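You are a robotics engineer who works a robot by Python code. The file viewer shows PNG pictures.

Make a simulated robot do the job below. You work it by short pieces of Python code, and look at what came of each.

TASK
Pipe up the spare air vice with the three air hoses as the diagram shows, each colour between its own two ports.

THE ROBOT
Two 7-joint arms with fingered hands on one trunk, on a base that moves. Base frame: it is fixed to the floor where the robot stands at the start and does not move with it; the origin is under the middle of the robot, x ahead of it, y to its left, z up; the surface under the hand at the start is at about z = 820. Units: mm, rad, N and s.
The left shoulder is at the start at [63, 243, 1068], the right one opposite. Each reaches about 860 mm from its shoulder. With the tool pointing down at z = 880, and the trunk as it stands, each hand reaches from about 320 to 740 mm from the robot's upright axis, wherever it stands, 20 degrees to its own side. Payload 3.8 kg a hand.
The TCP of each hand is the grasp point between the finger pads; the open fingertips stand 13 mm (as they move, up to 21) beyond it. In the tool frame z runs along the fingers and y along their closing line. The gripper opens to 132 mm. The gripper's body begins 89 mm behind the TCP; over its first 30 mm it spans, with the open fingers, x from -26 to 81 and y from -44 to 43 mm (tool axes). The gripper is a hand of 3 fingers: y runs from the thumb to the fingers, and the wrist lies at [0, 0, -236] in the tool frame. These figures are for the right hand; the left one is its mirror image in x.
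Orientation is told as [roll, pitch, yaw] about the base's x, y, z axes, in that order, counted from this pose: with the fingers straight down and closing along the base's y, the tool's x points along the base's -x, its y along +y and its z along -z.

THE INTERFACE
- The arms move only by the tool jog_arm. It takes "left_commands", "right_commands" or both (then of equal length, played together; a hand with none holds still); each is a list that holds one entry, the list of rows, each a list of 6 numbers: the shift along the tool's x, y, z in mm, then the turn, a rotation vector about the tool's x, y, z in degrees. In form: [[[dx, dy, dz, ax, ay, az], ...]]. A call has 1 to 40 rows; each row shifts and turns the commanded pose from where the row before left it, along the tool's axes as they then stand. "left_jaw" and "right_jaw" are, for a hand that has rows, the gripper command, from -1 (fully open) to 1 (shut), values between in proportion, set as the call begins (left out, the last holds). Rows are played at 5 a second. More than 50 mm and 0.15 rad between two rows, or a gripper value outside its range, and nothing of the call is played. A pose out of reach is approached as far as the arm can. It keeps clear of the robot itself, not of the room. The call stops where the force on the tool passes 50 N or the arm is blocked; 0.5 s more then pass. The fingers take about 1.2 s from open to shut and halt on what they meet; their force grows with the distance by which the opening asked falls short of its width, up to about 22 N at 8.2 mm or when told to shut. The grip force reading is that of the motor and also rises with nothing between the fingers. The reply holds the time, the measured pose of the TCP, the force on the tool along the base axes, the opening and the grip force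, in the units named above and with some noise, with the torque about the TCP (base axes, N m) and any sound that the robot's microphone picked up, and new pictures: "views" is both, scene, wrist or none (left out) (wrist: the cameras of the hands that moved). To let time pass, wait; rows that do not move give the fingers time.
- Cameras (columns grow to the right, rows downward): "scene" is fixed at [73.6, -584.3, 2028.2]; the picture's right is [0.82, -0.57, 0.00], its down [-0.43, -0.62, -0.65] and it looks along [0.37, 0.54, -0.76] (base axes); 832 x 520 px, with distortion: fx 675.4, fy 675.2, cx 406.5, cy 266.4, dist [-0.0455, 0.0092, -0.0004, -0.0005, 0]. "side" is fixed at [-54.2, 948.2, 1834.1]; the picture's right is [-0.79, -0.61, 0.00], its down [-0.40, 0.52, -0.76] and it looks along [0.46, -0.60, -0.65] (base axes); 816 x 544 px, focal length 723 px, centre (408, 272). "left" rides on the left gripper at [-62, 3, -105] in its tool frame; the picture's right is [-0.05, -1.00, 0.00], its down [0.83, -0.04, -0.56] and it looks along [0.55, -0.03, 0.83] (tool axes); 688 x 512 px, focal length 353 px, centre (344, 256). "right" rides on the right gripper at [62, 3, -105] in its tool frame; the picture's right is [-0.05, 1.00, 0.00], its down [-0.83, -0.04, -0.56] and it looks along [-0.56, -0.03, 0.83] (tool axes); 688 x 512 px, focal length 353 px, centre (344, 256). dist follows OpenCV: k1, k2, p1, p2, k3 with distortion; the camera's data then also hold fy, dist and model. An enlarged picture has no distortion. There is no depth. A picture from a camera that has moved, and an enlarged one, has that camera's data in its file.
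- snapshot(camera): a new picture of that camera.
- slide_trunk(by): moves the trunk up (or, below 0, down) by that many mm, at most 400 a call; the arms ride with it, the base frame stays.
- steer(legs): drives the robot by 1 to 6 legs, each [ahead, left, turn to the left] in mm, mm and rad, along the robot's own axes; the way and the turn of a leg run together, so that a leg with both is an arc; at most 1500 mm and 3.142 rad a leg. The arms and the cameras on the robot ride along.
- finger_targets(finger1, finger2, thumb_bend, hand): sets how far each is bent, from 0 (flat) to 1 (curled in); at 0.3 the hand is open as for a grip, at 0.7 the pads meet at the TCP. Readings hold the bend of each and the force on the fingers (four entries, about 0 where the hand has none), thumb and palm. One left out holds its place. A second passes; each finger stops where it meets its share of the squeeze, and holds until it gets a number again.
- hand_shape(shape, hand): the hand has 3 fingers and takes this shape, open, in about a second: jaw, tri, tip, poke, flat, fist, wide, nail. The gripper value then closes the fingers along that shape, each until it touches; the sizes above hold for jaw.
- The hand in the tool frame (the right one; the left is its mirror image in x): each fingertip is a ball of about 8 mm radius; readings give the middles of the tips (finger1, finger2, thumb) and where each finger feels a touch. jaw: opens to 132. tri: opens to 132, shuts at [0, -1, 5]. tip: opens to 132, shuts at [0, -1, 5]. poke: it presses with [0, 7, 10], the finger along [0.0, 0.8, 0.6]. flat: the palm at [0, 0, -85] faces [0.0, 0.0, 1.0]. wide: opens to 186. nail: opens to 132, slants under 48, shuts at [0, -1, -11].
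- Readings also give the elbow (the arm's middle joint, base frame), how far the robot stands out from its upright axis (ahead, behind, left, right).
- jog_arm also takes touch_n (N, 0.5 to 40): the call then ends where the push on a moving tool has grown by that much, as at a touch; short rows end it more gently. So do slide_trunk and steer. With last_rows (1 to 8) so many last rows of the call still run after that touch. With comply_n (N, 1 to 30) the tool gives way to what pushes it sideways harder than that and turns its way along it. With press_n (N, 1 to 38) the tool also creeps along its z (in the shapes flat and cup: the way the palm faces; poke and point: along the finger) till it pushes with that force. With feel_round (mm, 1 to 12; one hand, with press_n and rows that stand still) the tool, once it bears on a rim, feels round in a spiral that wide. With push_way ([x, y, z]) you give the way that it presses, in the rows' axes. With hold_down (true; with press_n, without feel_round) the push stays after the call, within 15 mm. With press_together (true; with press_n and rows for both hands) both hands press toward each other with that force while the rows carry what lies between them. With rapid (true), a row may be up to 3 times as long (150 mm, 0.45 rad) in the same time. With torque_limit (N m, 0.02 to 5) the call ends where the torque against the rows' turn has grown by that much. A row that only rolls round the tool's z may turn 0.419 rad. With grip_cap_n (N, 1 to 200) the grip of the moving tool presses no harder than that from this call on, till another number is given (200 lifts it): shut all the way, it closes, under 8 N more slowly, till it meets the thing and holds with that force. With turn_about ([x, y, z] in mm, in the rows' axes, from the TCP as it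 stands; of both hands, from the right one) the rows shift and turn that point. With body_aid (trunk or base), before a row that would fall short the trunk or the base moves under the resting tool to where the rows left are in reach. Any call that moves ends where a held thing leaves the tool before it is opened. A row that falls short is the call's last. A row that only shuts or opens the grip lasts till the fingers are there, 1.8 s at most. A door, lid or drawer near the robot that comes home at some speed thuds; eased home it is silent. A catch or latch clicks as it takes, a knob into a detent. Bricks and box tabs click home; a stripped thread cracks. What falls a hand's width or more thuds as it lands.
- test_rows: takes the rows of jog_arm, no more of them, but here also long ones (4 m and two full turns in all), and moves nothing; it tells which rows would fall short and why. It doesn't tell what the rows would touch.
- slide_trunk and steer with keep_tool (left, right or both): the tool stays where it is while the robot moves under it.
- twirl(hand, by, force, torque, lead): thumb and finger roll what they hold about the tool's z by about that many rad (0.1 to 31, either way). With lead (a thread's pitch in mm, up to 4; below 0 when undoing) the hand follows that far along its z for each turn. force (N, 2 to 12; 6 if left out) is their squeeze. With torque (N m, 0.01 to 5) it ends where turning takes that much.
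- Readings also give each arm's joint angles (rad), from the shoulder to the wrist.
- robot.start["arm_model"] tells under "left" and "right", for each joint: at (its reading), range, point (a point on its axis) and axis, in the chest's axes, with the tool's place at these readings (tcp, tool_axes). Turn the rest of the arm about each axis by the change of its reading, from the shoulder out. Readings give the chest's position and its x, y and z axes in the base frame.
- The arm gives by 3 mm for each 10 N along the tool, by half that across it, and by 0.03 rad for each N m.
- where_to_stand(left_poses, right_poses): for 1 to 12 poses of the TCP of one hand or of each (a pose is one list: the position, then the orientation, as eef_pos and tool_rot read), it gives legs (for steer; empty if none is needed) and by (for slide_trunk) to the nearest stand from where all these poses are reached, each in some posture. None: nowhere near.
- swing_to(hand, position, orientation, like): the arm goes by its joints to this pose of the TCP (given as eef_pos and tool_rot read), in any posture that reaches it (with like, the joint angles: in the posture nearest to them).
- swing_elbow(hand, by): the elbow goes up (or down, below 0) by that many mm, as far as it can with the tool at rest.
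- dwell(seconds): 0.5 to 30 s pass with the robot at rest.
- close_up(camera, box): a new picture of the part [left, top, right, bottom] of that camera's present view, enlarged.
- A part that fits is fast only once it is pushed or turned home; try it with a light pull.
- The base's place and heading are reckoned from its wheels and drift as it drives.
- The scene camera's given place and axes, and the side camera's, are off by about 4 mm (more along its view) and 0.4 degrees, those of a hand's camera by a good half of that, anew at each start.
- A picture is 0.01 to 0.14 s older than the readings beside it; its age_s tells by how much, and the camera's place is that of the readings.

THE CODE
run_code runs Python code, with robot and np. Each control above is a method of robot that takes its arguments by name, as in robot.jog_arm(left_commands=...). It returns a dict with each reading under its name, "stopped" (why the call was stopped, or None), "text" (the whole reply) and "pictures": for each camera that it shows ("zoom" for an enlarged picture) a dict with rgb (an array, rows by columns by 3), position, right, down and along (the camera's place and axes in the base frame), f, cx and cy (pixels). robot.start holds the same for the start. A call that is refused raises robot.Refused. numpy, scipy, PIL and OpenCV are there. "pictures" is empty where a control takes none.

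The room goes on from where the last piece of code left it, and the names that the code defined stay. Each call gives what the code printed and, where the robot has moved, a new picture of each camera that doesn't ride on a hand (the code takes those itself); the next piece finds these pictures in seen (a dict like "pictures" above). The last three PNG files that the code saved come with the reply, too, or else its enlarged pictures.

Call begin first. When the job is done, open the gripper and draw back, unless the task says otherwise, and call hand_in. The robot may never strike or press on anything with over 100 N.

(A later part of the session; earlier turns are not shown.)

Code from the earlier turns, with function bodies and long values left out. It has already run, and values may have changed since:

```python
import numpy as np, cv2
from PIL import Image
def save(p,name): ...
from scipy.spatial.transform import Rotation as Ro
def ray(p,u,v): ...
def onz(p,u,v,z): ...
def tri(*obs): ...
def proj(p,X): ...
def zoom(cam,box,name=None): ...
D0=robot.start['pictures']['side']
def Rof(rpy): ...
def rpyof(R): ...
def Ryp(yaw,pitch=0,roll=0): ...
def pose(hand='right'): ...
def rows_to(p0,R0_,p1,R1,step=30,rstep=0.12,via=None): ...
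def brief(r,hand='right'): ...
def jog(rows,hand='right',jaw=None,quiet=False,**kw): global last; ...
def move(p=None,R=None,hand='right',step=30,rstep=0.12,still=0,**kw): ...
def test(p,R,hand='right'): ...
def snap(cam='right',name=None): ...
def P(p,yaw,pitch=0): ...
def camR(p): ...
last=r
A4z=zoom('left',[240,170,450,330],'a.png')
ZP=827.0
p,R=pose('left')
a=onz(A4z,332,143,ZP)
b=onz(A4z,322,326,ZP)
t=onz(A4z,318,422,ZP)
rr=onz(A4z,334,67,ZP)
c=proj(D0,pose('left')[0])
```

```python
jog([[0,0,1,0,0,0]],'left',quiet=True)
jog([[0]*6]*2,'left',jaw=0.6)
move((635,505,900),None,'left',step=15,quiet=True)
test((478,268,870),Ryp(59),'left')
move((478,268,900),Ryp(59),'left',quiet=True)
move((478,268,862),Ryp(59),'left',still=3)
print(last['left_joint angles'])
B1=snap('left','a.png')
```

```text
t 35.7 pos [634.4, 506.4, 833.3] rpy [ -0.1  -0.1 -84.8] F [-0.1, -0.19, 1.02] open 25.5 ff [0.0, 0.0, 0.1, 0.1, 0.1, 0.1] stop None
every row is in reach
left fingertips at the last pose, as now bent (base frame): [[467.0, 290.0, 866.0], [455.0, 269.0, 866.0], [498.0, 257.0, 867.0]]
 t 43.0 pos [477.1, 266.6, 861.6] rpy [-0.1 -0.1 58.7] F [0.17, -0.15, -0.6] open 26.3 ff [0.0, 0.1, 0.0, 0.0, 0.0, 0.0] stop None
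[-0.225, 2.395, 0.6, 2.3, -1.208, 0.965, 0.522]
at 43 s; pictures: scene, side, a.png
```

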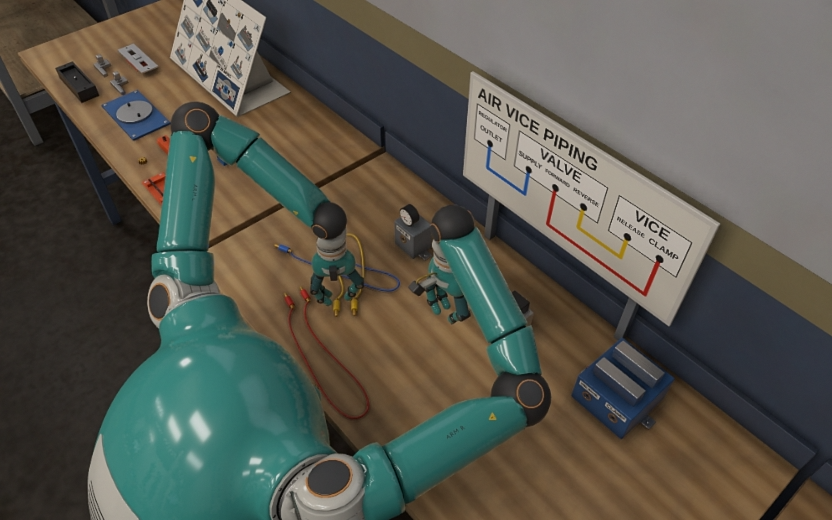

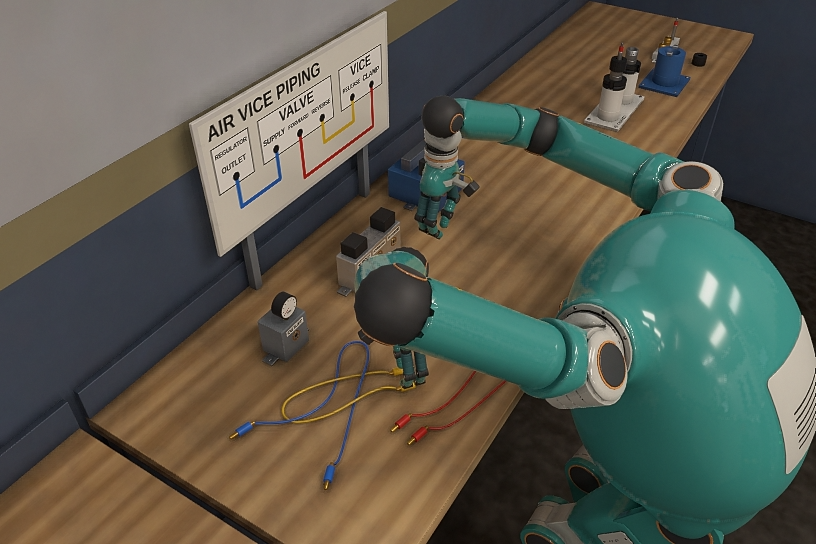

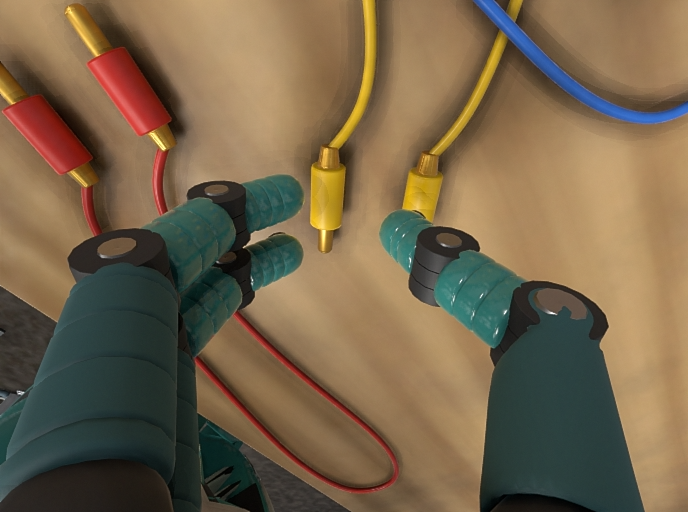

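```python
from scipy.optimize import least_squares
from scipy.ndimage import map_coordinates, gaussian_filter
def projN(p,X):
    d=np.asarray(X,float)-np.array(p['position']); c=d@camR(p)
    return np.stack([p['cx']+p['f']*c[...,0]/c[...,2],p['cy']+p['f']*c[...,1]/c[...,2]],-1)
def outline(p,c,a):
    # silhouette points (3D) and outward directions; c body middle, a axis toward tip
    o=np.array(p['position']);v=o-c;va=v@a;vp=v-va*a;dist=np.linalg.norm(vp);e1=vp/dist;e2=np.cross(a,e1)
    X=[];N=[];G=[]
    for r,ss,g in ((7,np.linspace(-11,11,12),0),(3.5,np.linspace(19,25.5,6),1)):
        ca=r/dist;sa=np.sqrt(1-ca*ca)
        for sg in (-1,1):
            n=ca*e1+sg*sa*e2
            for s in ss: X.append(c+s*a+r*n);N.append(n);G.append(g)
    far=1 if va<0 else -1
    for th in np.radians(np.linspace(-65,65,11)):   # far end rim, upper arc
        n=np.cos(th)*e1+np.sin(th)*e2
        X.append(c+far*12.9*a+6.8*n);N.append(n*0.7+far*a*0.7);G.append(2)
    for th in np.radians([-25,0,25]):
        n=np.cos(th)*e1+np.sin(th)*e2
        X.append(c+27.7*a+1.9*n);N.append(a*0.8+n*0.5);G.append(3)
    return np.array(X),np.array(N),np.array(G)
def edges(p,c,a,rng_mm,lab):
    X,N,G=outline(p,c,a);U=projN(p,X);n=projN(p,X+0.3*N)-U;n/=np.linalg.norm(n,axis=1)[:,None]
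    sc=p['f']/((c-p['position'])@p['along']);L=int(max(3,rng_mm*sc));t=np.arange(-L,L+1)
    tg=np.stack([-n[:,1],n[:,0]],1);prof=0
    for k in (-2,0,2):
        S=U[:,None]+t[None,:,None]*n[:,None]+k*tg[:,None]
        prof=prof+np.stack([map_coordinates(lab[...,i],[S[...,1],S[...,0]],order=1,mode='nearest') for i in range(3)],-1)/3
    g=np.linalg.norm(np.gradient(prof,axis=1)*np.array([0.5,1,1]),axis=2)*np.exp(-0.5*(t/(L*0.9))**2)
    j=g.argmax(1);return U+t[j][:,None]*n,n,g.max(1),sc
def axis_of(hd,el=0): hd,el=np.radians([hd,el]);return np.array([np.cos(hd)*np.cos(el),np.sin(hd)*np.cos(el),np.sin(el)])
def fit_plug(ps,c,hd,el=0,sig=(50,50,0.01,50,0.01),rngs=(3,2,1.2,0.7)):
    if isinstance(ps,dict): ps=[ps]
    labs=[gaussian_filter(cv2.cvtColor(np.asarray(p['rgb']).astype(np.uint8),cv2.COLOR_RGB2LAB).astype(float),(1,1,0)) for p in ps]
    q0=np.array([*c,hd,el],float);q=q0.copy()
    for rg in rngs:
        E=[edges(p,q[:3],axis_of(q[3],q[4]),rg,l) for p,l in zip(ps,labs)]
        def f(q):
            out=[]
            for p,(e,n,g,sc) in zip(ps,E):
                X,_,_=outline(p,q[:3],axis_of(q[3],q[4]));out.append(((projN(p,X)-e)*n).sum(1)/sc/0.25*np.clip(g/4,0.1,1))
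            return np.concatenate(out+[(q-q0)/np.array(sig)])
        q=least_squares(f,q,loss='cauchy',x_scale=np.minimum(np.array(sig),1)).x
    return q
def draw(p,q,name=None,extra=()):
    im=np.ascontiguousarray(np.asarray(p['rgb']).astype(np.uint8)).copy()
    if q is not None:
        for u in projN(p,outline(p,q[:3],axis_of(q[3],q[4]))[0]): cv2.circle(im,tuple(int(round(x)) for x in u),2,(255,0,255),-1)
    for X in extra: cv2.drawMarker(im,tuple(int(round(x)) for x in projN(p,X)),(0,255,0),cv2.MARKER_CROSS,14,1)
    if name: Image.fromarray(im).save(name)
    return im
def blob(p,col,near,z=ZP):
    hsv=cv2.cvtColor(np.asarray(p['rgb']).astype(np.uint8),cv2.COLOR_RGB2HSV).astype(int);H,S,V=hsv[...,0],hsv[...,1],hsv[...,2]
    m={'y':(H>19)&(H<34)&(S>150)&(V>70),'b':(H>100)&(H<125)&(S>100)&(V>50),'r':((H<7)|(H>170))&(S>130)&(V>50)}[col].astype(np.uint8)
    sc=p['f']/((np.array(near)-p['position'])@p['along']);k=int(10.5*sc)|1
    m=cv2.morphologyEx(m,cv2.MORPH_CLOSE,np.ones((5,5),np.uint8))
    m=cv2.morphologyEx(m,cv2.MORPH_OPEN,cv2.getStructuringElement(cv2.MORPH_ELLIPSE,(k,k)))
    n,l,st,ce=cv2.connectedComponentsWithStats(m);u=projN(p,near)
    i=1+np.argmin(np.linalg.norm(ce[1:]-u,axis=1));return onz(p,*ce[i],z)
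def zoom_at(cam,X,w=100,h=None,name=None):
    p=snap(cam);c=proj(p,X);H,W=p['rgb'].shape[:2];h=h or w*H/W
    x0=min(max(c[0]-w,0),W-2*w);y0=min(max(c[1]-h,0),H-2*h)
    return zoom(cam,[x0,y0,x0+2*w,y0+2*h],name)
def see_plug(hand,col,near,hd,name='a.png',z=ZP):
    near=np.array([near[0],near[1],z]);p=zoom_at(hand,near)
    c=blob(p,col,near,z);q=fit_plug(p,c,hd);draw(p,q,name);print('plug',q,'blob',c);return q
q=see_plug('left','y',onz(B1,328,196,ZP),-121)
```

```text
plug [ 470.7  270.1  827.  -122.2    0. ] blob [470.9 270.5 827. ]
at 43 s; pictures: a.png
```

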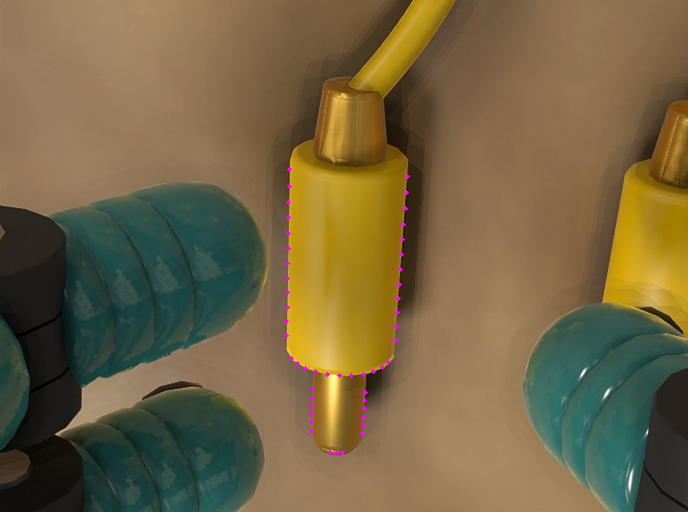

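```python
def hand_R(hand,hd,rev=False,pitch=0):
    return Ryp(hd+(180 if (hand=='left')!=rev else 0))
def pick(hand,col,q,back=7.5,rev=False,cap=12,jaw=0.62,lift=20):
    a=axis_of(q[3]);g=q[:3]-back*a
    move((g[0],g[1],850),hand_R(hand,q[3],rev),hand,jaw=jaw,step=15,still=2,quiet=True)
    q=see_plug(hand,col,q[:3],q[3],'a.png');a=axis_of(q[3]);g=q[:3]-back*a
    move((g[0],g[1],840),hand_R(hand,q[3],rev),hand,step=10,still=1,quiet=True)
    p,R=pose(hand);d=R.T@(np.array([g[0],g[1],p[2]])-p)
    r=jog([[d[0],d[1],0,0,0,0]]+[[0,0,1.5,0,0,0]]*6,hand,touch_n=3,quiet=True)
    if pose(hand)[0][2]>836.5: print('stopped high');return None
    jog([[0]*6]*2,hand,jaw=1.0,grip_cap_n=cap,quiet=True)
    zg=pose(hand)[0][2]
    jog([[0,0,-5,0,0,0]]*(lift//5)+[[0]*6]*2,hand)
    print('zg',zg,last[hand+'_fingertips'])
    zoom(hand,[240,170,450,330],'b.png')
    return zg
pick('left','y',q)
```

```text
Traceback (most recent call last):
  File "code22", line 18, in <module>
    pick('left','y',q)
    ~~~~^^^^^^^^^^^^^^
  File "code22", line 7, in pick
    q=see_plug(hand,col,q[:3],q[3],'a.png');a=axis_of(q[3]);g=q[:3]-back*a
  File "code21", line 68, in see_plug
    c=blob(p,col,near,z);q=fit_plug(p,c,hd);draw(p,q,name);print('plug',q,'blob',c);return q
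  File "code21", line 61, in blob
    i=1+np.argmin(np.linalg.norm(ce[1:]-u,axis=1));return onz(p,*ce[i],z)
        ~~~~~~~~~^^^^^^^^^^^^^^^^^^^^^^^^^^^^^^^^^
ValueError: attempt to get argmin of an empty sequence
at 44 s; pictures: scene, side, 101_zoom.png
```

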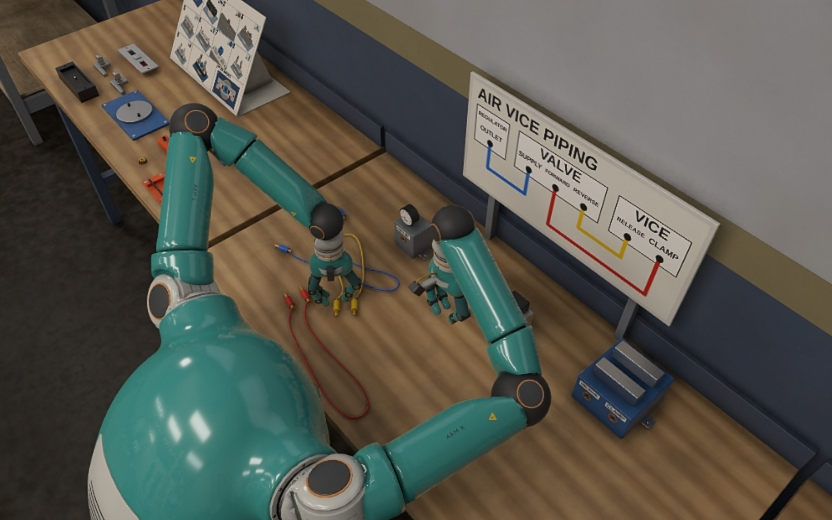

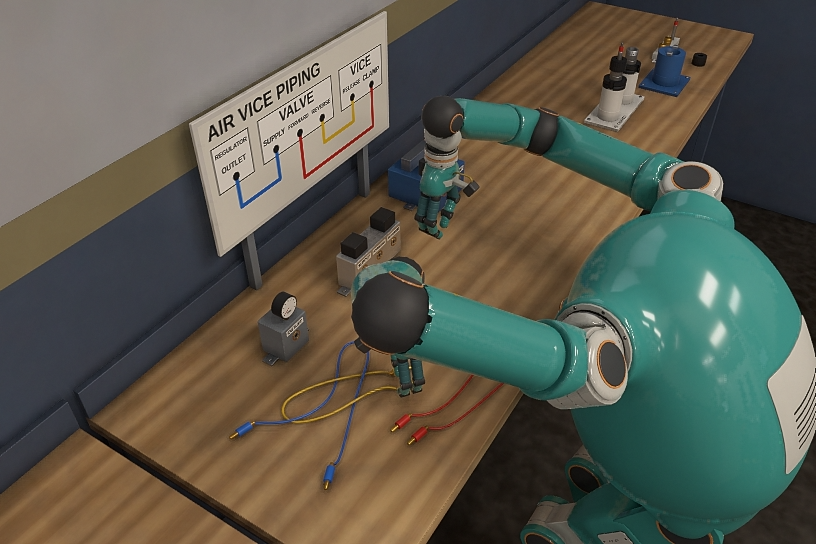

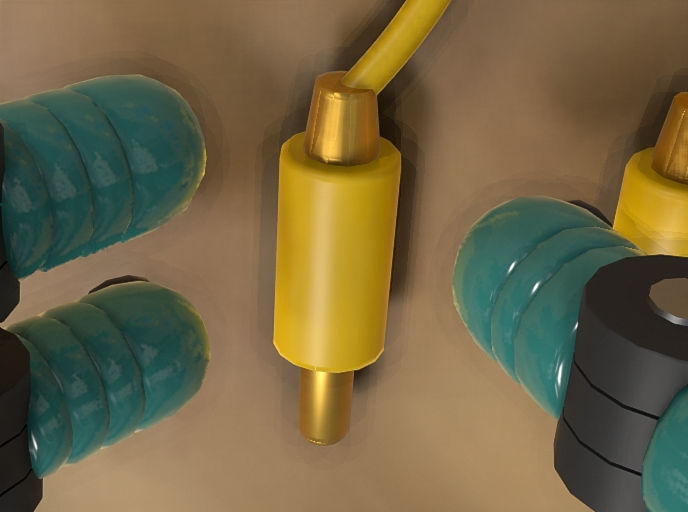

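```python
from scipy.ndimage import binary_fill_holes
def blob(p,col,near,z=ZP):
    hsv=cv2.cvtColor(np.asarray(p['rgb']).astype(np.uint8),cv2.COLOR_RGB2HSV).astype(int);H,S,V=hsv[...,0],hsv[...,1],hsv[...,2]
    m={'y':(H>20)&(H<34)&(S>95)&(V>70),'b':(H>100)&(H<125)&(S>70)&(V>50),'r':((H<6)|(H>170))&(S>90)&(V>50)}[col].astype(np.uint8)
    sc=p['f']/((np.array(near)-p['position'])@p['along']);k=int(10.5*sc)|1
    m=binary_fill_holes(cv2.morphologyEx(m,cv2.MORPH_CLOSE,np.ones((7,7),np.uint8))).astype(np.uint8)
    m=cv2.morphologyEx(m,cv2.MORPH_OPEN,cv2.getStructuringElement(cv2.MORPH_ELLIPSE,(k,k)))
    n,l,st,ce=cv2.connectedComponentsWithStats(m);u=projN(p,near)
    if n<2: print('no blob');return np.array(near)
    i=1+np.argmin(np.linalg.norm(ce[1:]-u,axis=1));c=onz(p,*ce[i],z)
    if np.linalg.norm(c-near)>20: print('blob far');return np.array(near)
    return c
pick('left','y',q)
```

```text
plug [ 471.   272.3  827.  -122.2    0. ] blob [469.7 270.7 827. ]
 t 46.9 pos [475.5, 278.4, 834.3] rpy [ 0.1 -0.2 57.5] F [-0.8, -0.7, 0.6] open 24.5 ff [0.1, 0.0, 0.0, 0.1, 0.2, 0.0] stop stopped in row 6 (left hand): the force on the tool changed by as much as was asked; the commanded pose now lies on the row's line, as far along as the tool got
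   > stopped in row 6 (left hand): the force on the tool changed by as much as was asked; the commanded pose now lies on the row's line, as far along as the tool got
 t 49.2 pos [476.0, 279.0, 854.1] rpy [ 0.1 -0.2 57.5] F [-0.12, 0.09, 0.03] open 8.6 ff [4.5, 5.5, 0.2, 0.0, 9.9, 0.0] stop None
zg 835.1 [[-11.5, 10.1, 4.5], [12.0, 12.4, 5.6], [0.6, -12.4, 4.3]]
at 49 s; pictures: scene, side, a.png, b.png
```

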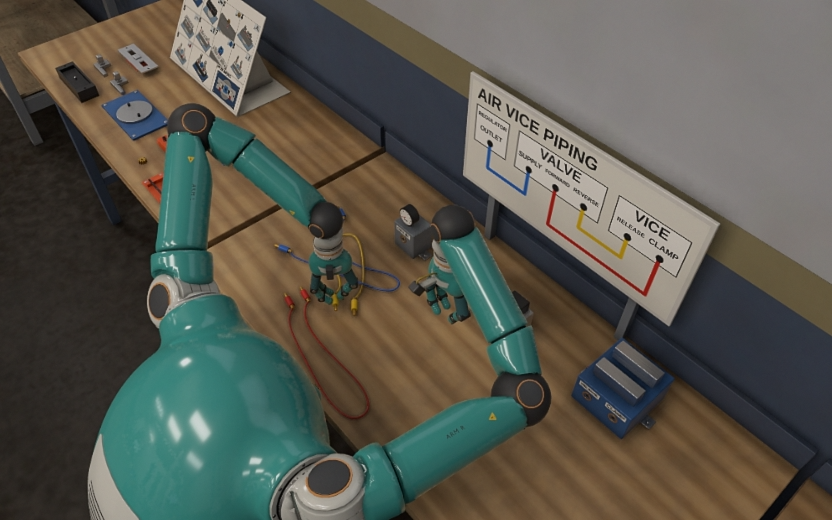

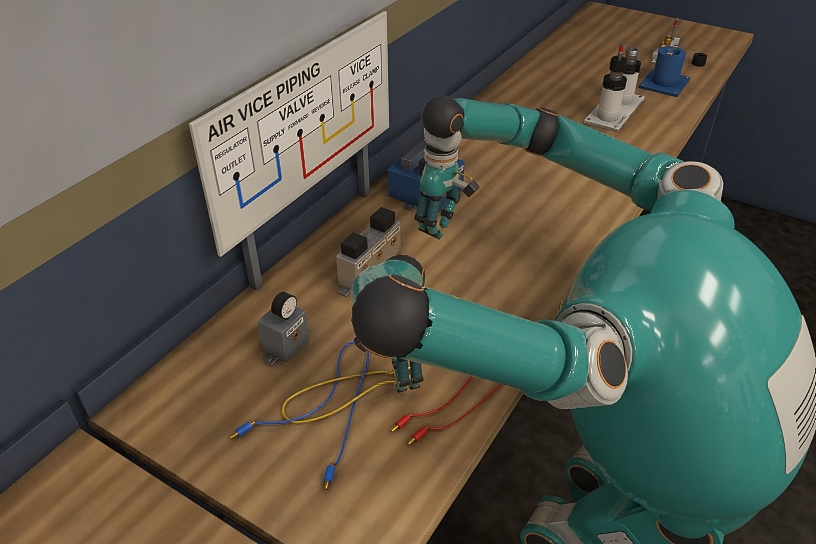

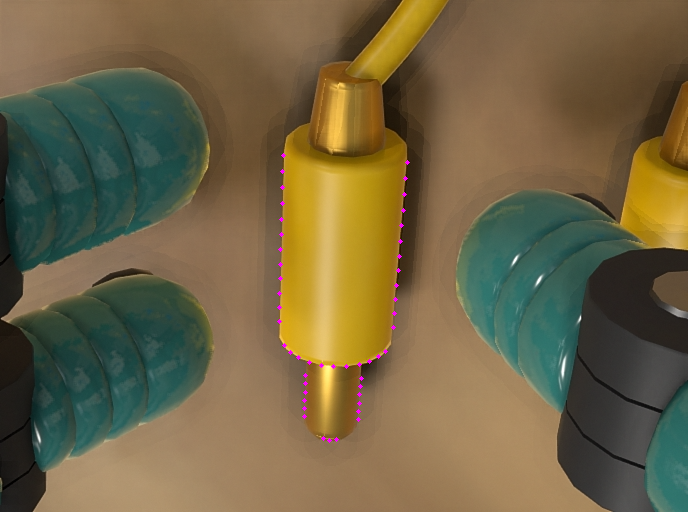

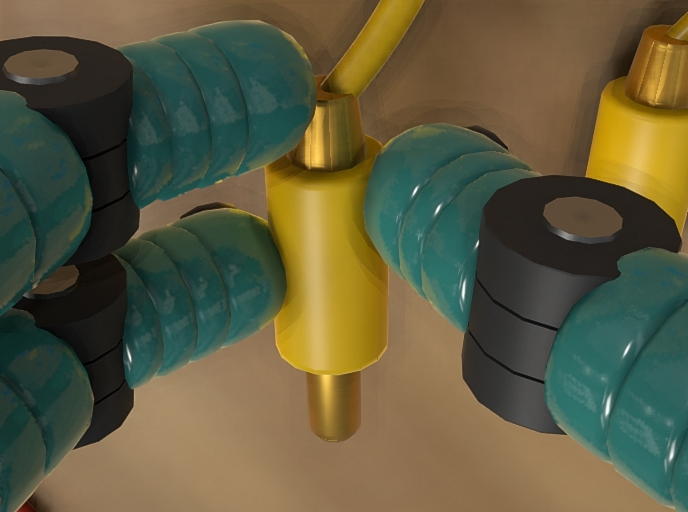

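```python
move((485,320,920),Ryp(30),'left',step=15,quiet=True)
move((505,430,955),Ryp(-20),'left',step=15,quiet=True)
move((535,540,900),Ryp(-55),'left',step=15,still=2)
print(last['left_joint angles'])
zoom('side',[200,310,440,500],'a.png'); zoom('scene',[250,170,420,330],'b.png')
```

```text
t 55.5 pos [535.6, 539.3, 899.4] rpy [  0.5   0.1 -54.8] F [0.15, 0.29, -0.03] open 8.6 ff [3.9, 5.2, 0.1, 0.0, 9.2, 0.0] stop None
[-0.065, 1.819, 0.525, 1.681, -1.358, 1.529, -2.316]
at 56 s; pictures: scene, side, a.png, b.png
```

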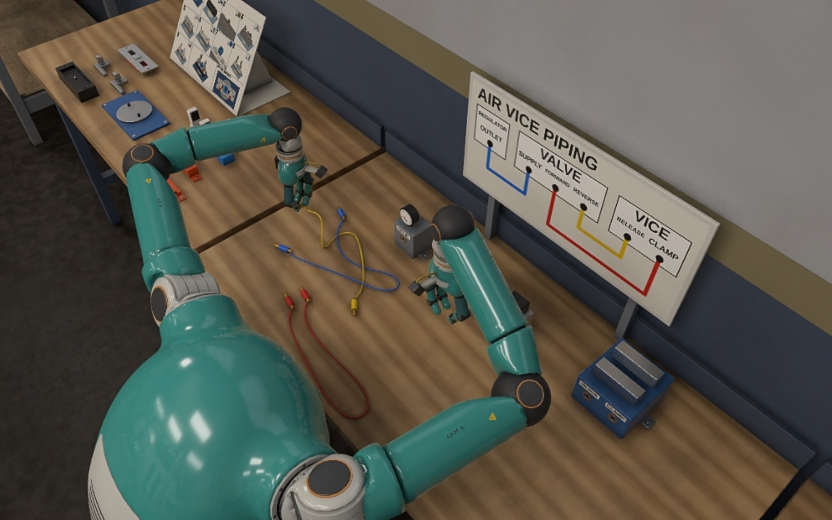

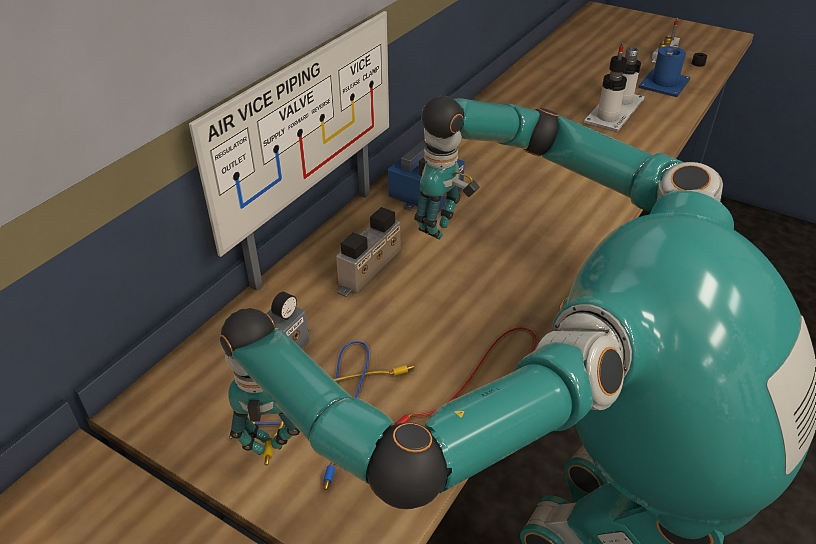

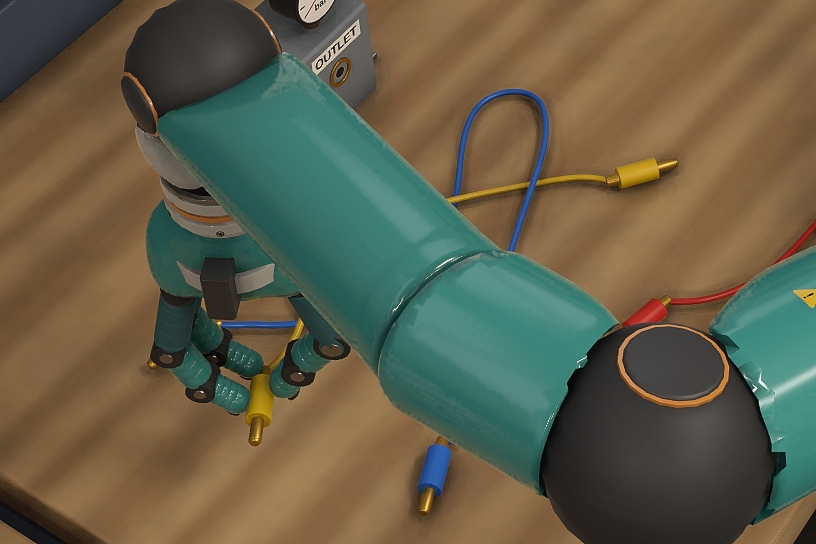

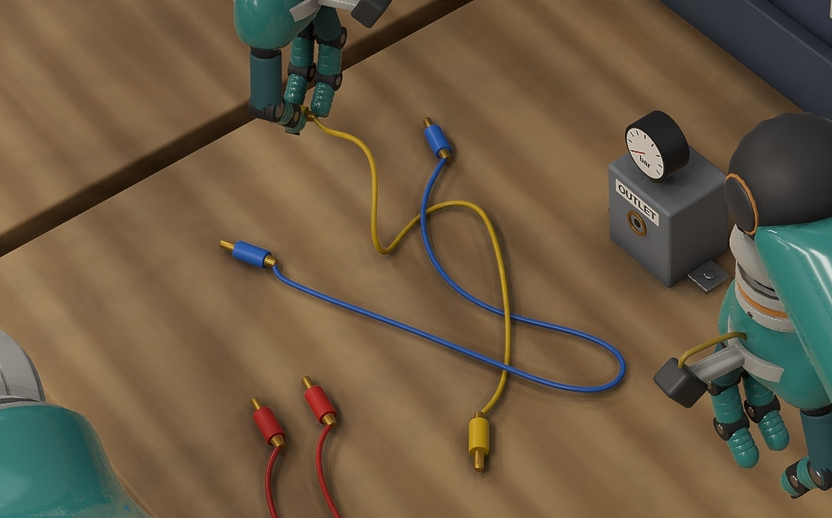

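```python
def put(hand,p,R=None,jaw=0.6,up=890):
    move((p[0],p[1],840),R,hand,step=12,still=1,quiet=True)
    z=pose(hand)[0][2]
    jog([[0,0,(z-835.3)/3,0,0,0]]*3,hand,touch_n=3,quiet=True)
    jog([[0]*6]*2,hand,jaw=jaw)
    p=pose(hand)[0];move((p[0],p[1],up),None,hand,step=15,quiet=True)
put('left',(550,565),Ryp(-65))
move((462,487,900),Ryp(-62),'left',quiet=True)
move((462,487,865),Ryp(-62),'left',still=2)
q=see_plug('left','b',(458,494),119)
zoom('scene',[250,170,420,330],'b.png')
```

```text
t 60.1 pos [550.6, 565.8, 835.4] rpy [ -0.2  -0.1 -65.1] F [0.09, -0.01, 0.07] open 26.4 ff [0.1, 0.0, 0.0, 0.1, 0.0, 0.0] stop None
 t 63.4 pos [461.5, 486.8, 864.4] rpy [ -0.2   0.1 -62. ] F [0.26, 0.04, 0.06] open 26.4 ff [0.1, 0.1, 0.0, 0.0, 0.0, 0.0] stop None
plug [460.1 492.1 827.  119.4  -0. ] blob [459.2 493.6 827. ]
at 63 s; pictures: scene, side, a.png, b.png
```

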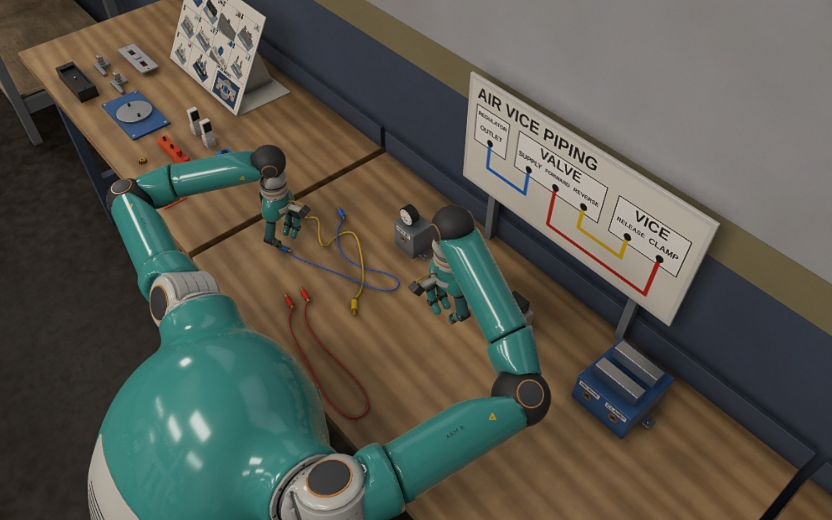

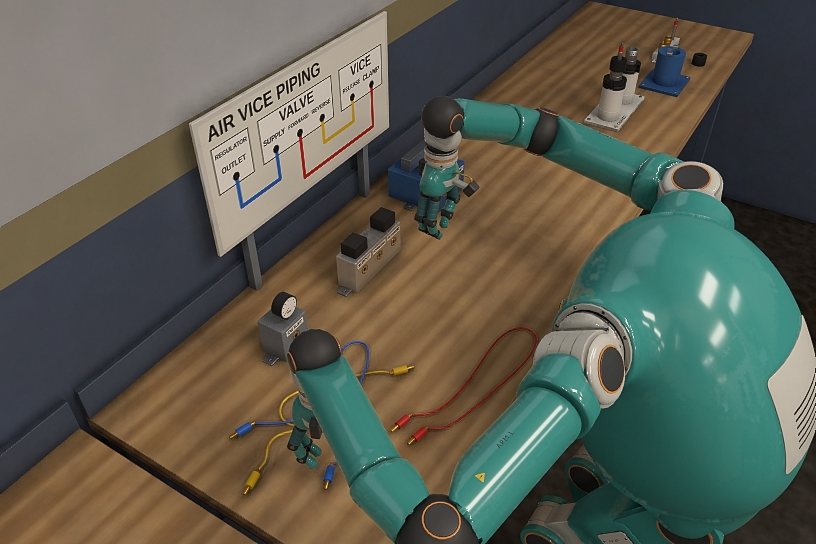

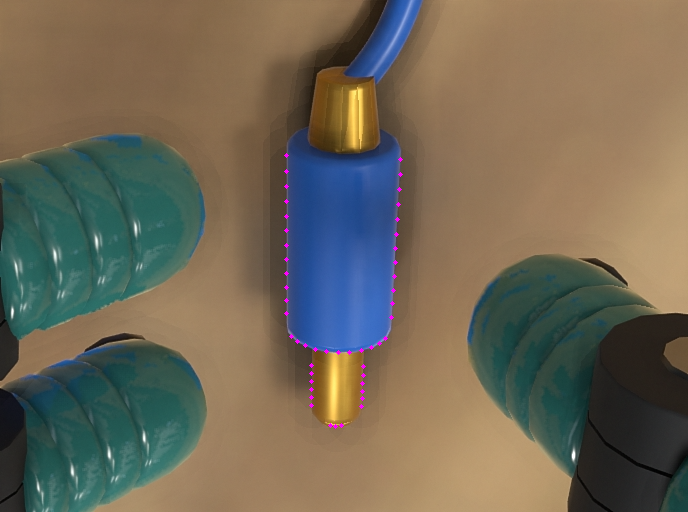

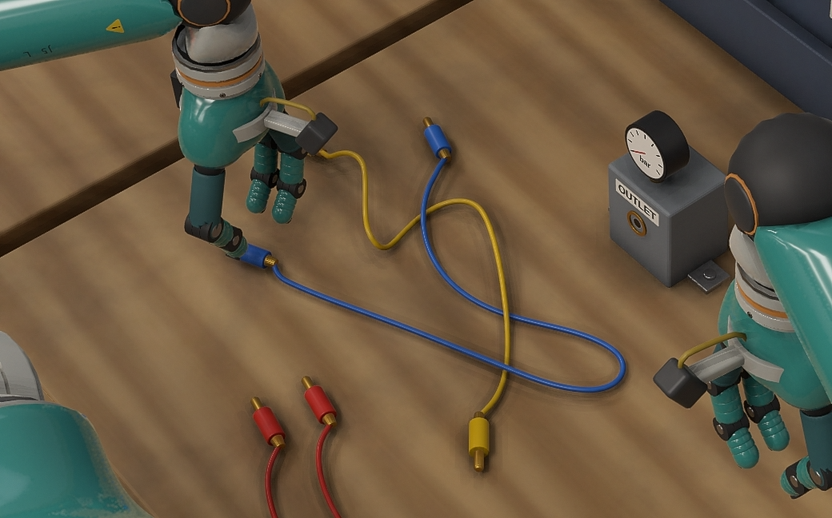

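```python
move((560,-220,960),Ryp(5),'right')
zg=pick('left','b',q,back=7.5)
Hz=zoom('left',[240,170,450,330])
p,R=pose('left')
def tool_cam(p_,hand):
    p,R=pose(hand);c=dict(p_);c['position']=R.T@(p_['position']-p)
    for k in('right','down','along'): c[k]=R.T@p_[k]
    return c
Ht=tool_cam(Hz,'left')
def onx(p,u,v,x):
    o,d=ray(p,u,v);return o+d*(x-o[0])/d[0]
print('thumb pin',onx(Ht,580,218,-10.5),'finger pin',onx(Ht,40,65,-22.5),Ht['position'])
```

```text
t 65.7 pos [560.6, -221.5, 960.1] rpy [ 0.1 -0.2  5.1] F [0.5, 0.4, 0.1] open 16.5 ff [0.1, 0.0, 0.1, 0.0, 0.0, 0.1] stop None
plug [460.1 492.7 827.  119.3  -0. ] blob [459.  494.6 827. ]
 t 68.9 pos [463.6, 485.1, 834.4] rpy [  0.2  -0.4 -60.9] F [-0.5, -0.1, 0.2] open 25.4 ff [0.1, 0.1, 0.0, 0.1, 0.3, 0.0] stop stopped in row 7 (left hand): the force on the tool changed by as much as was asked; the commanded pose now lies on the row's line, as far along as the tool got
   > stopped in row 7 (left hand): the force on the tool changed by as much as was asked; the commanded pose now lies on the row's line, as far along as the tool got
 t 71.9 pos [462.8, 486.5, 854.6] rpy [  0.3  -0.4 -60.9] F [0.37, -0.1, -0.34] open 7.1 ff [4.4, 5.2, 0.0, 0.0, 10.0, 0.0] stop None
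zg 834.6 [[-12.0, 9.4, 4.8], [12.5, 12.2, 5.5], [0.3, -12.3, 4.4]]
thumb pin [-10.5 -21.4 -12.1] finger pin [-22.5  28.  -10.5] [ -63.5    4.1 -102.8]
at 72 s; pictures: scene, side, a.png, b.png
```

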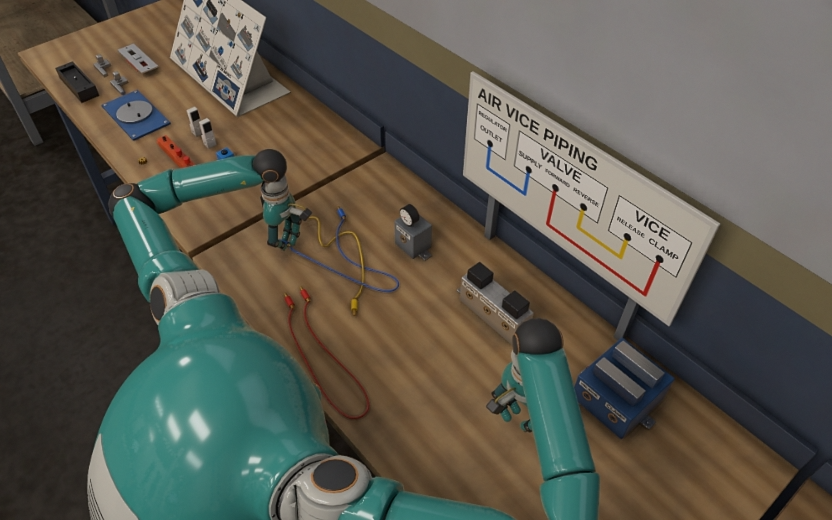

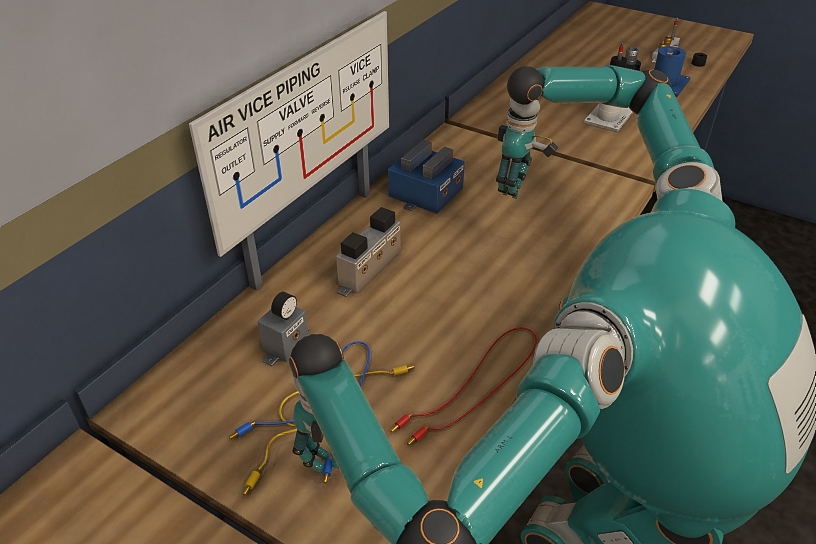

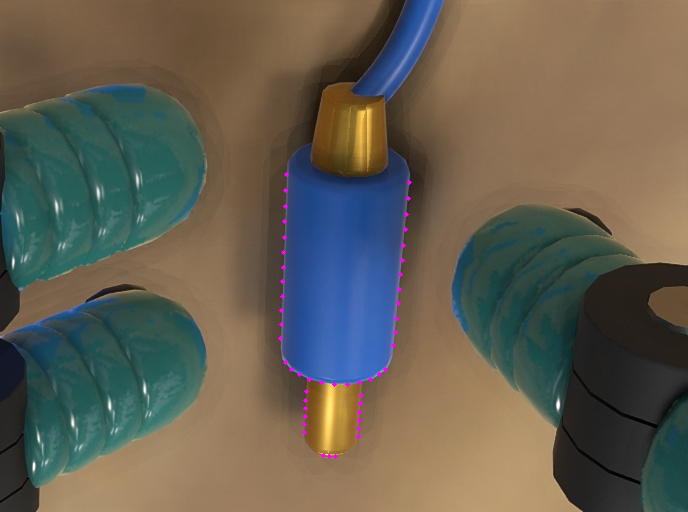

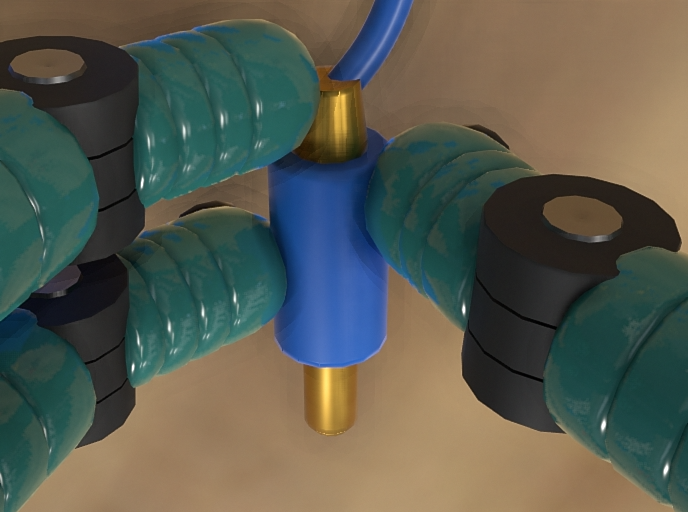

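```python
move((470,410,950),Ryp(-20),'left',step=18,quiet=True)
move((510,290,1010),Ryp(50),'left',step=18,quiet=True)
move((570,160,970),Ryp(125),'left',step=18,quiet=True)
move((630,88,895),Ryp(185.3),'left',step=15,still=3)
print(last['left_joint angles'],last['left_elbow'])
C1=snap('left','a.png')
zoom('scene',[260,180,540,400],'b.png')
```

```text
t 79.6 pos [563.7, 179.8, 974.7] rpy [  0.    0.3 116.1] F [0.1, 0.0, 0.5] open 6.9 ff [4.3, 5.2, 0.0, 0.1, 9.9, 0.1] stop None
   > left hand out of reach, approached as far as the arm can: row 1 (row 1: joint 2 at its end (1 is at the shoulder); short by 12.0 mm and 0.087 rad)
[-0.803, 2.559, 1.593, 1.819, -1.173, 1.539, 1.564] [405.3, 432.6, 1208.2]
at 80 s; pictures: scene, side, a.png, b.png
```

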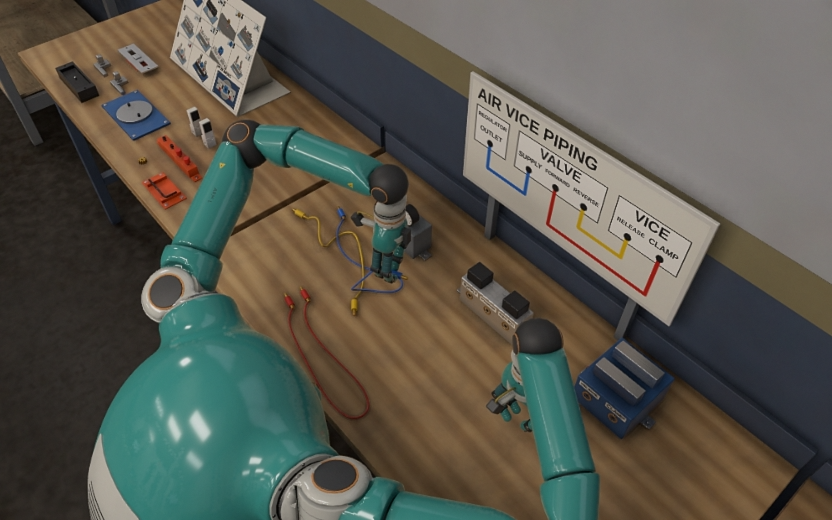

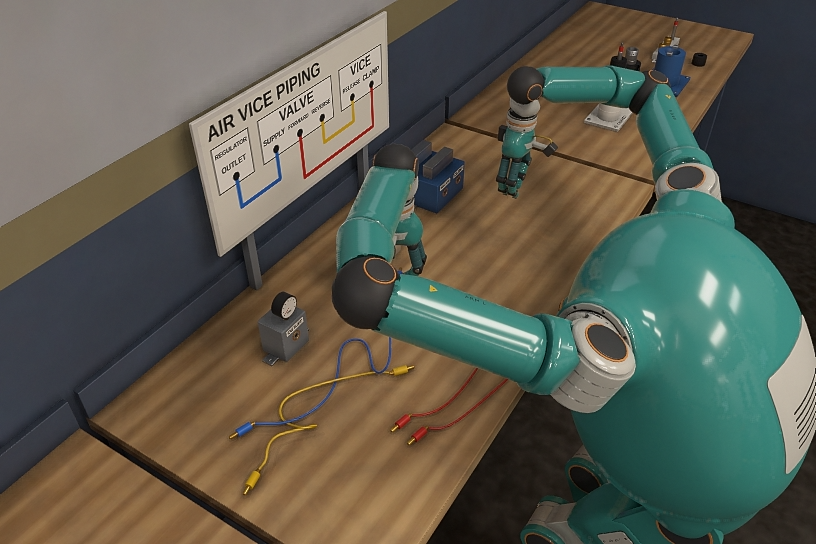

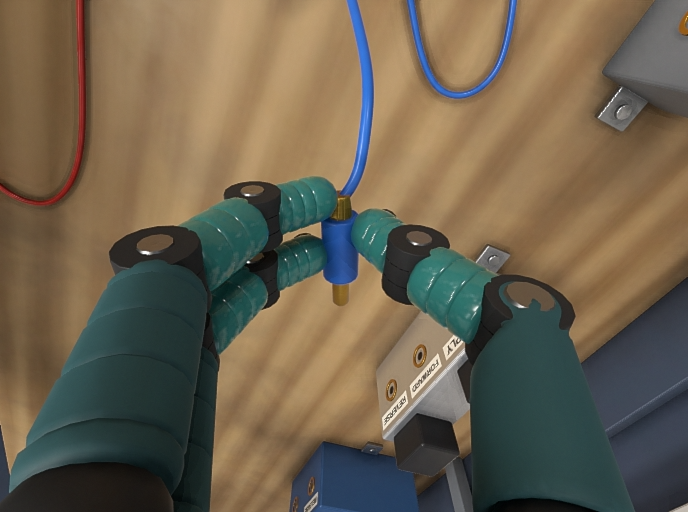

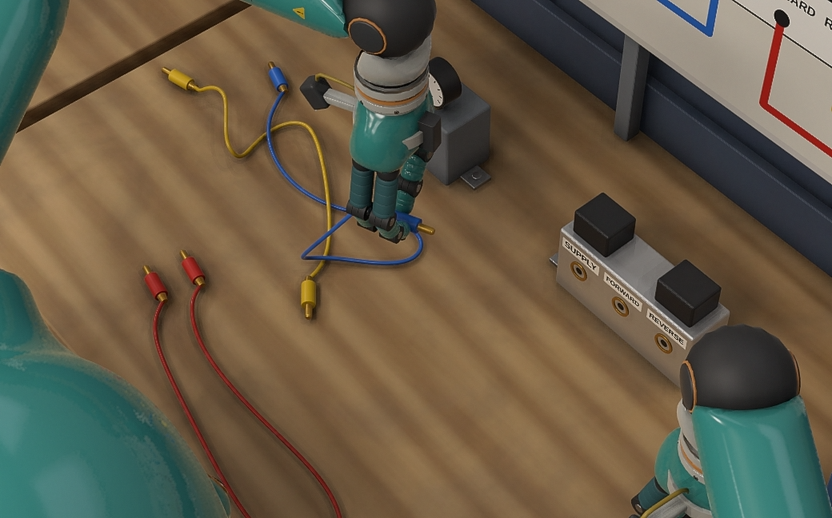

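```python
AM=robot.start['arm_model']
def fk(hand,q,full=False):
    m=AM[hand];R=np.eye(3);t=np.zeros(3);pts=[]
    for i in range(7):
        a=np.array(m['axis'][i]);pt=np.array(m['point'][i]);pts.append(R@pt+t)
        Ri=Ro.from_rotvec(a/np.linalg.norm(a)*(q[i]-m['at'][i])).as_matrix()
        t=R@(pt-Ri@pt)+t;R=R@Ri
    C=np.array(last['chest axes']).T;c=np.array(last['chest position'])
    p=C@(R@np.array(m['tcp'])+t)+c;Rt=C@R@np.array(m['tool_axes']).T
    return (p,Rt,[C@x+c for x in pts]) if full else (p,Rt)
def ik(hand,p,R,q0,w=0.5):
    rg=np.array(AM[hand]['range']);q0=np.clip(q0,rg[:,0]+1e-3,rg[:,1]-1e-3)
    def f(q):
        a,b=fk(hand,q);return np.concatenate([a-p,200*Ro.from_matrix(b@R.T).as_rotvec(),w*(q-q0)])
    s=least_squares(f,q0,bounds=(rg[:,0],rg[:,1]));return s.x,np.linalg.norm(s.fun[:6])
np.set_printoptions(precision=2,suppress=True)
qn=np.array(last['left_joint angles']);print(fk('left',qn)[0],pose('left')[0])
for tp,yaw in [((696,92,868),185),((564,180,975),116),((510,290,1010),50),((480,400,950),0),((500,430,950),0)]:
    q1,e1=ik('left',np.array(tp,float),Ryp(yaw),qn)
    q2,e2=ik('left',np.array(tp,float),Ryp(yaw),np.array([2.2,1.1,-1.3,1.6,-1.3,1.6,1.0]))
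    dev=[fk('left',q1+(q2-q1)*s)[0]-tp for s in np.linspace(0,1,11)]
    print(tp,q1,round(e1,1),q2,round(e2,1),fk('left',q2,True)[2][3],'max dev',dev[int(np.argmax(np.linalg.norm(dev,axis=1)))])
```

```text
[562.21 179.13 974.42] [563.7 179.8 974.7]
(696, 92, 868) [-1.08  2.57  1.57  1.76 -1.43  1.01  2.68] 103.2 [ 2.09  0.78 -1.52  1.35 -1.37  1.44  2.66] 0.0 [ 513.03  326.37 1137.19] max dev [-52.72 456.91  88.82]
(564, 180, 975) [-0.8   2.56  1.59  1.81 -1.17  1.54  1.56] 0.0 [ 2.21  1.25 -1.37  1.98 -1.22  1.59  1.68] 0.0 [ 436.35  449.98 1194.73] max dev [ -5.11 235.62  66.08]
(510, 290, 1010) [-0.82  2.19  1.7   2.   -1.13  1.69  0.27] 0.0 [ 2.15  1.64 -1.23  2.15 -1.12  1.71  0.34] 0.0 [ 338.49  528.72 1191.31] max dev [-11.61  89.04  13.92]
(480, 400, 950) [-0.85  1.87  1.49  2.09 -1.25  1.58 -0.9 ] 0.0 [ 2.1   2.   -1.46  2.22 -1.25  1.57 -0.9 ] 0.0 [ 229.96  563.89 1177.78] max dev [  8.29  -5.91 -12.69]
(500, 430, 950) [-0.87  1.87  1.48  1.97 -1.27  1.58 -1.01] 0.0 [ 2.08  1.99 -1.48  2.1  -1.26  1.57 -1.01] 0.0 [ 232.65  563.77 1177.28] max dev [  8.93  -5.32 -10.95]
at 80 s; pictures: none, as the robot has not moved
```

```python
move((530,250,1000),Ryp(70),'left',step=18,quiet=True)
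move((505,340,990),Ryp(40),'left',step=18)
qn=np.array(last['left_joint angles']);tp=np.array([515,320,1000.])
q2,e2=ik('left',tp,Ryp(45),np.array([2.15,1.6,-1.3,2.1,-1.2,1.6,0.]))
dev=[fk('left',qn+(q2-qn)*s)[0] for s in np.linspace(0,1,7)];print(qn,q2,np.array(dev))
last=robot.swing_to(hand='left',position=tp.tolist(),orientation=[0,0,float(np.radians(45))],like=q2.tolist());brief(last,'left');print(last['left_joint angles'])
```

```text
t 83.4 pos [507.1, 340.4, 990.2] rpy [-0.29  0.17 40.22] F [1.0, -0.3, -0.2] open 6.9 ff [4.3, 5.3, 0.0, 0.0, 9.9, 0.1] stop None
[-0.78  2.05  1.57  2.02 -1.17  1.65 -0.04] [ 2.16  1.72 -1.31  2.13 -1.15  1.69  0.14] [[ 504.49  339.98  990.29]
 [ 500.83  368.31  996.7 ]
 [ 499.16  384.65  995.12]
 [ 502.25  382.74  988.54]
 [ 508.91  364.4   984.09]
 [ 514.45  339.12  987.4 ]
 [ 515.    320.   1000.  ]]
Traceback (most recent call last):
  File "code29", line 7, in <module>
    last=robot.swing_to(hand='left',position=tp.tolist(),orientation=[0,0,float(np.radians(45))],like=q2.tolist());brief(last,'left');print(last['left_joint angles'])
Refused: it found no way there; nothing moved
at 83 s; pictures: scene, side
```

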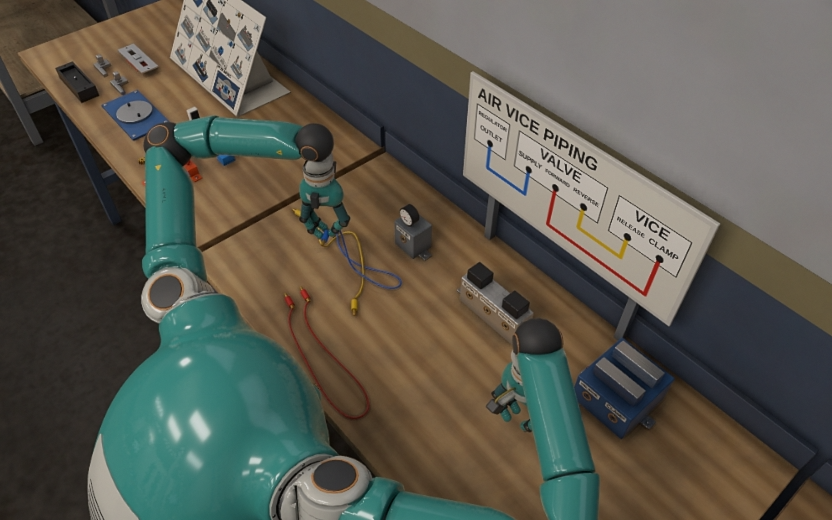

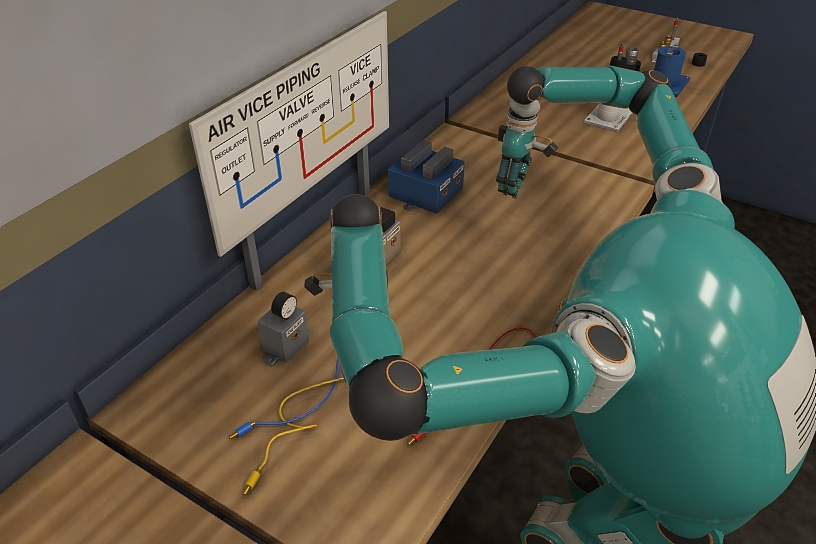

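```python
move((490,430,935),Ryp(20),'left',step=15);print(last['left_joint angles'],last['left_elbow'])
last=robot.swing_elbow(hand='left',by=-120);brief(last,'left');print(last['left_joint angles'],last['left_elbow'])
```

```text
t 85.5 pos [488.5, 431.9, 934.7] rpy [ 0.34  0.06 19.82] F [0.8, 0.7, 0.8] open 6.9 ff [4.1, 5.2, 0.0, 0.0, 9.8, 0.1] stop None
[-0.846, 1.836, 1.419, 2.032, -1.293, 1.553, -0.653] [223.7, 568.8, 1168.6]
 t 88.3 pos [489.1, 431.4, 937.7] rpy [ 0.   -0.06 20.11] F [0.1, -0.2, 1.3] open 6.8 ff [3.9, 5.1, 0.0, 0.0, 9.7, 0.0] stop None
[0.412, 1.623, 0.501, 2.073, -1.351, 1.916, -0.559] [252.7, 579.6, 1066.0]
at 88 s; pictures: scene, side
```

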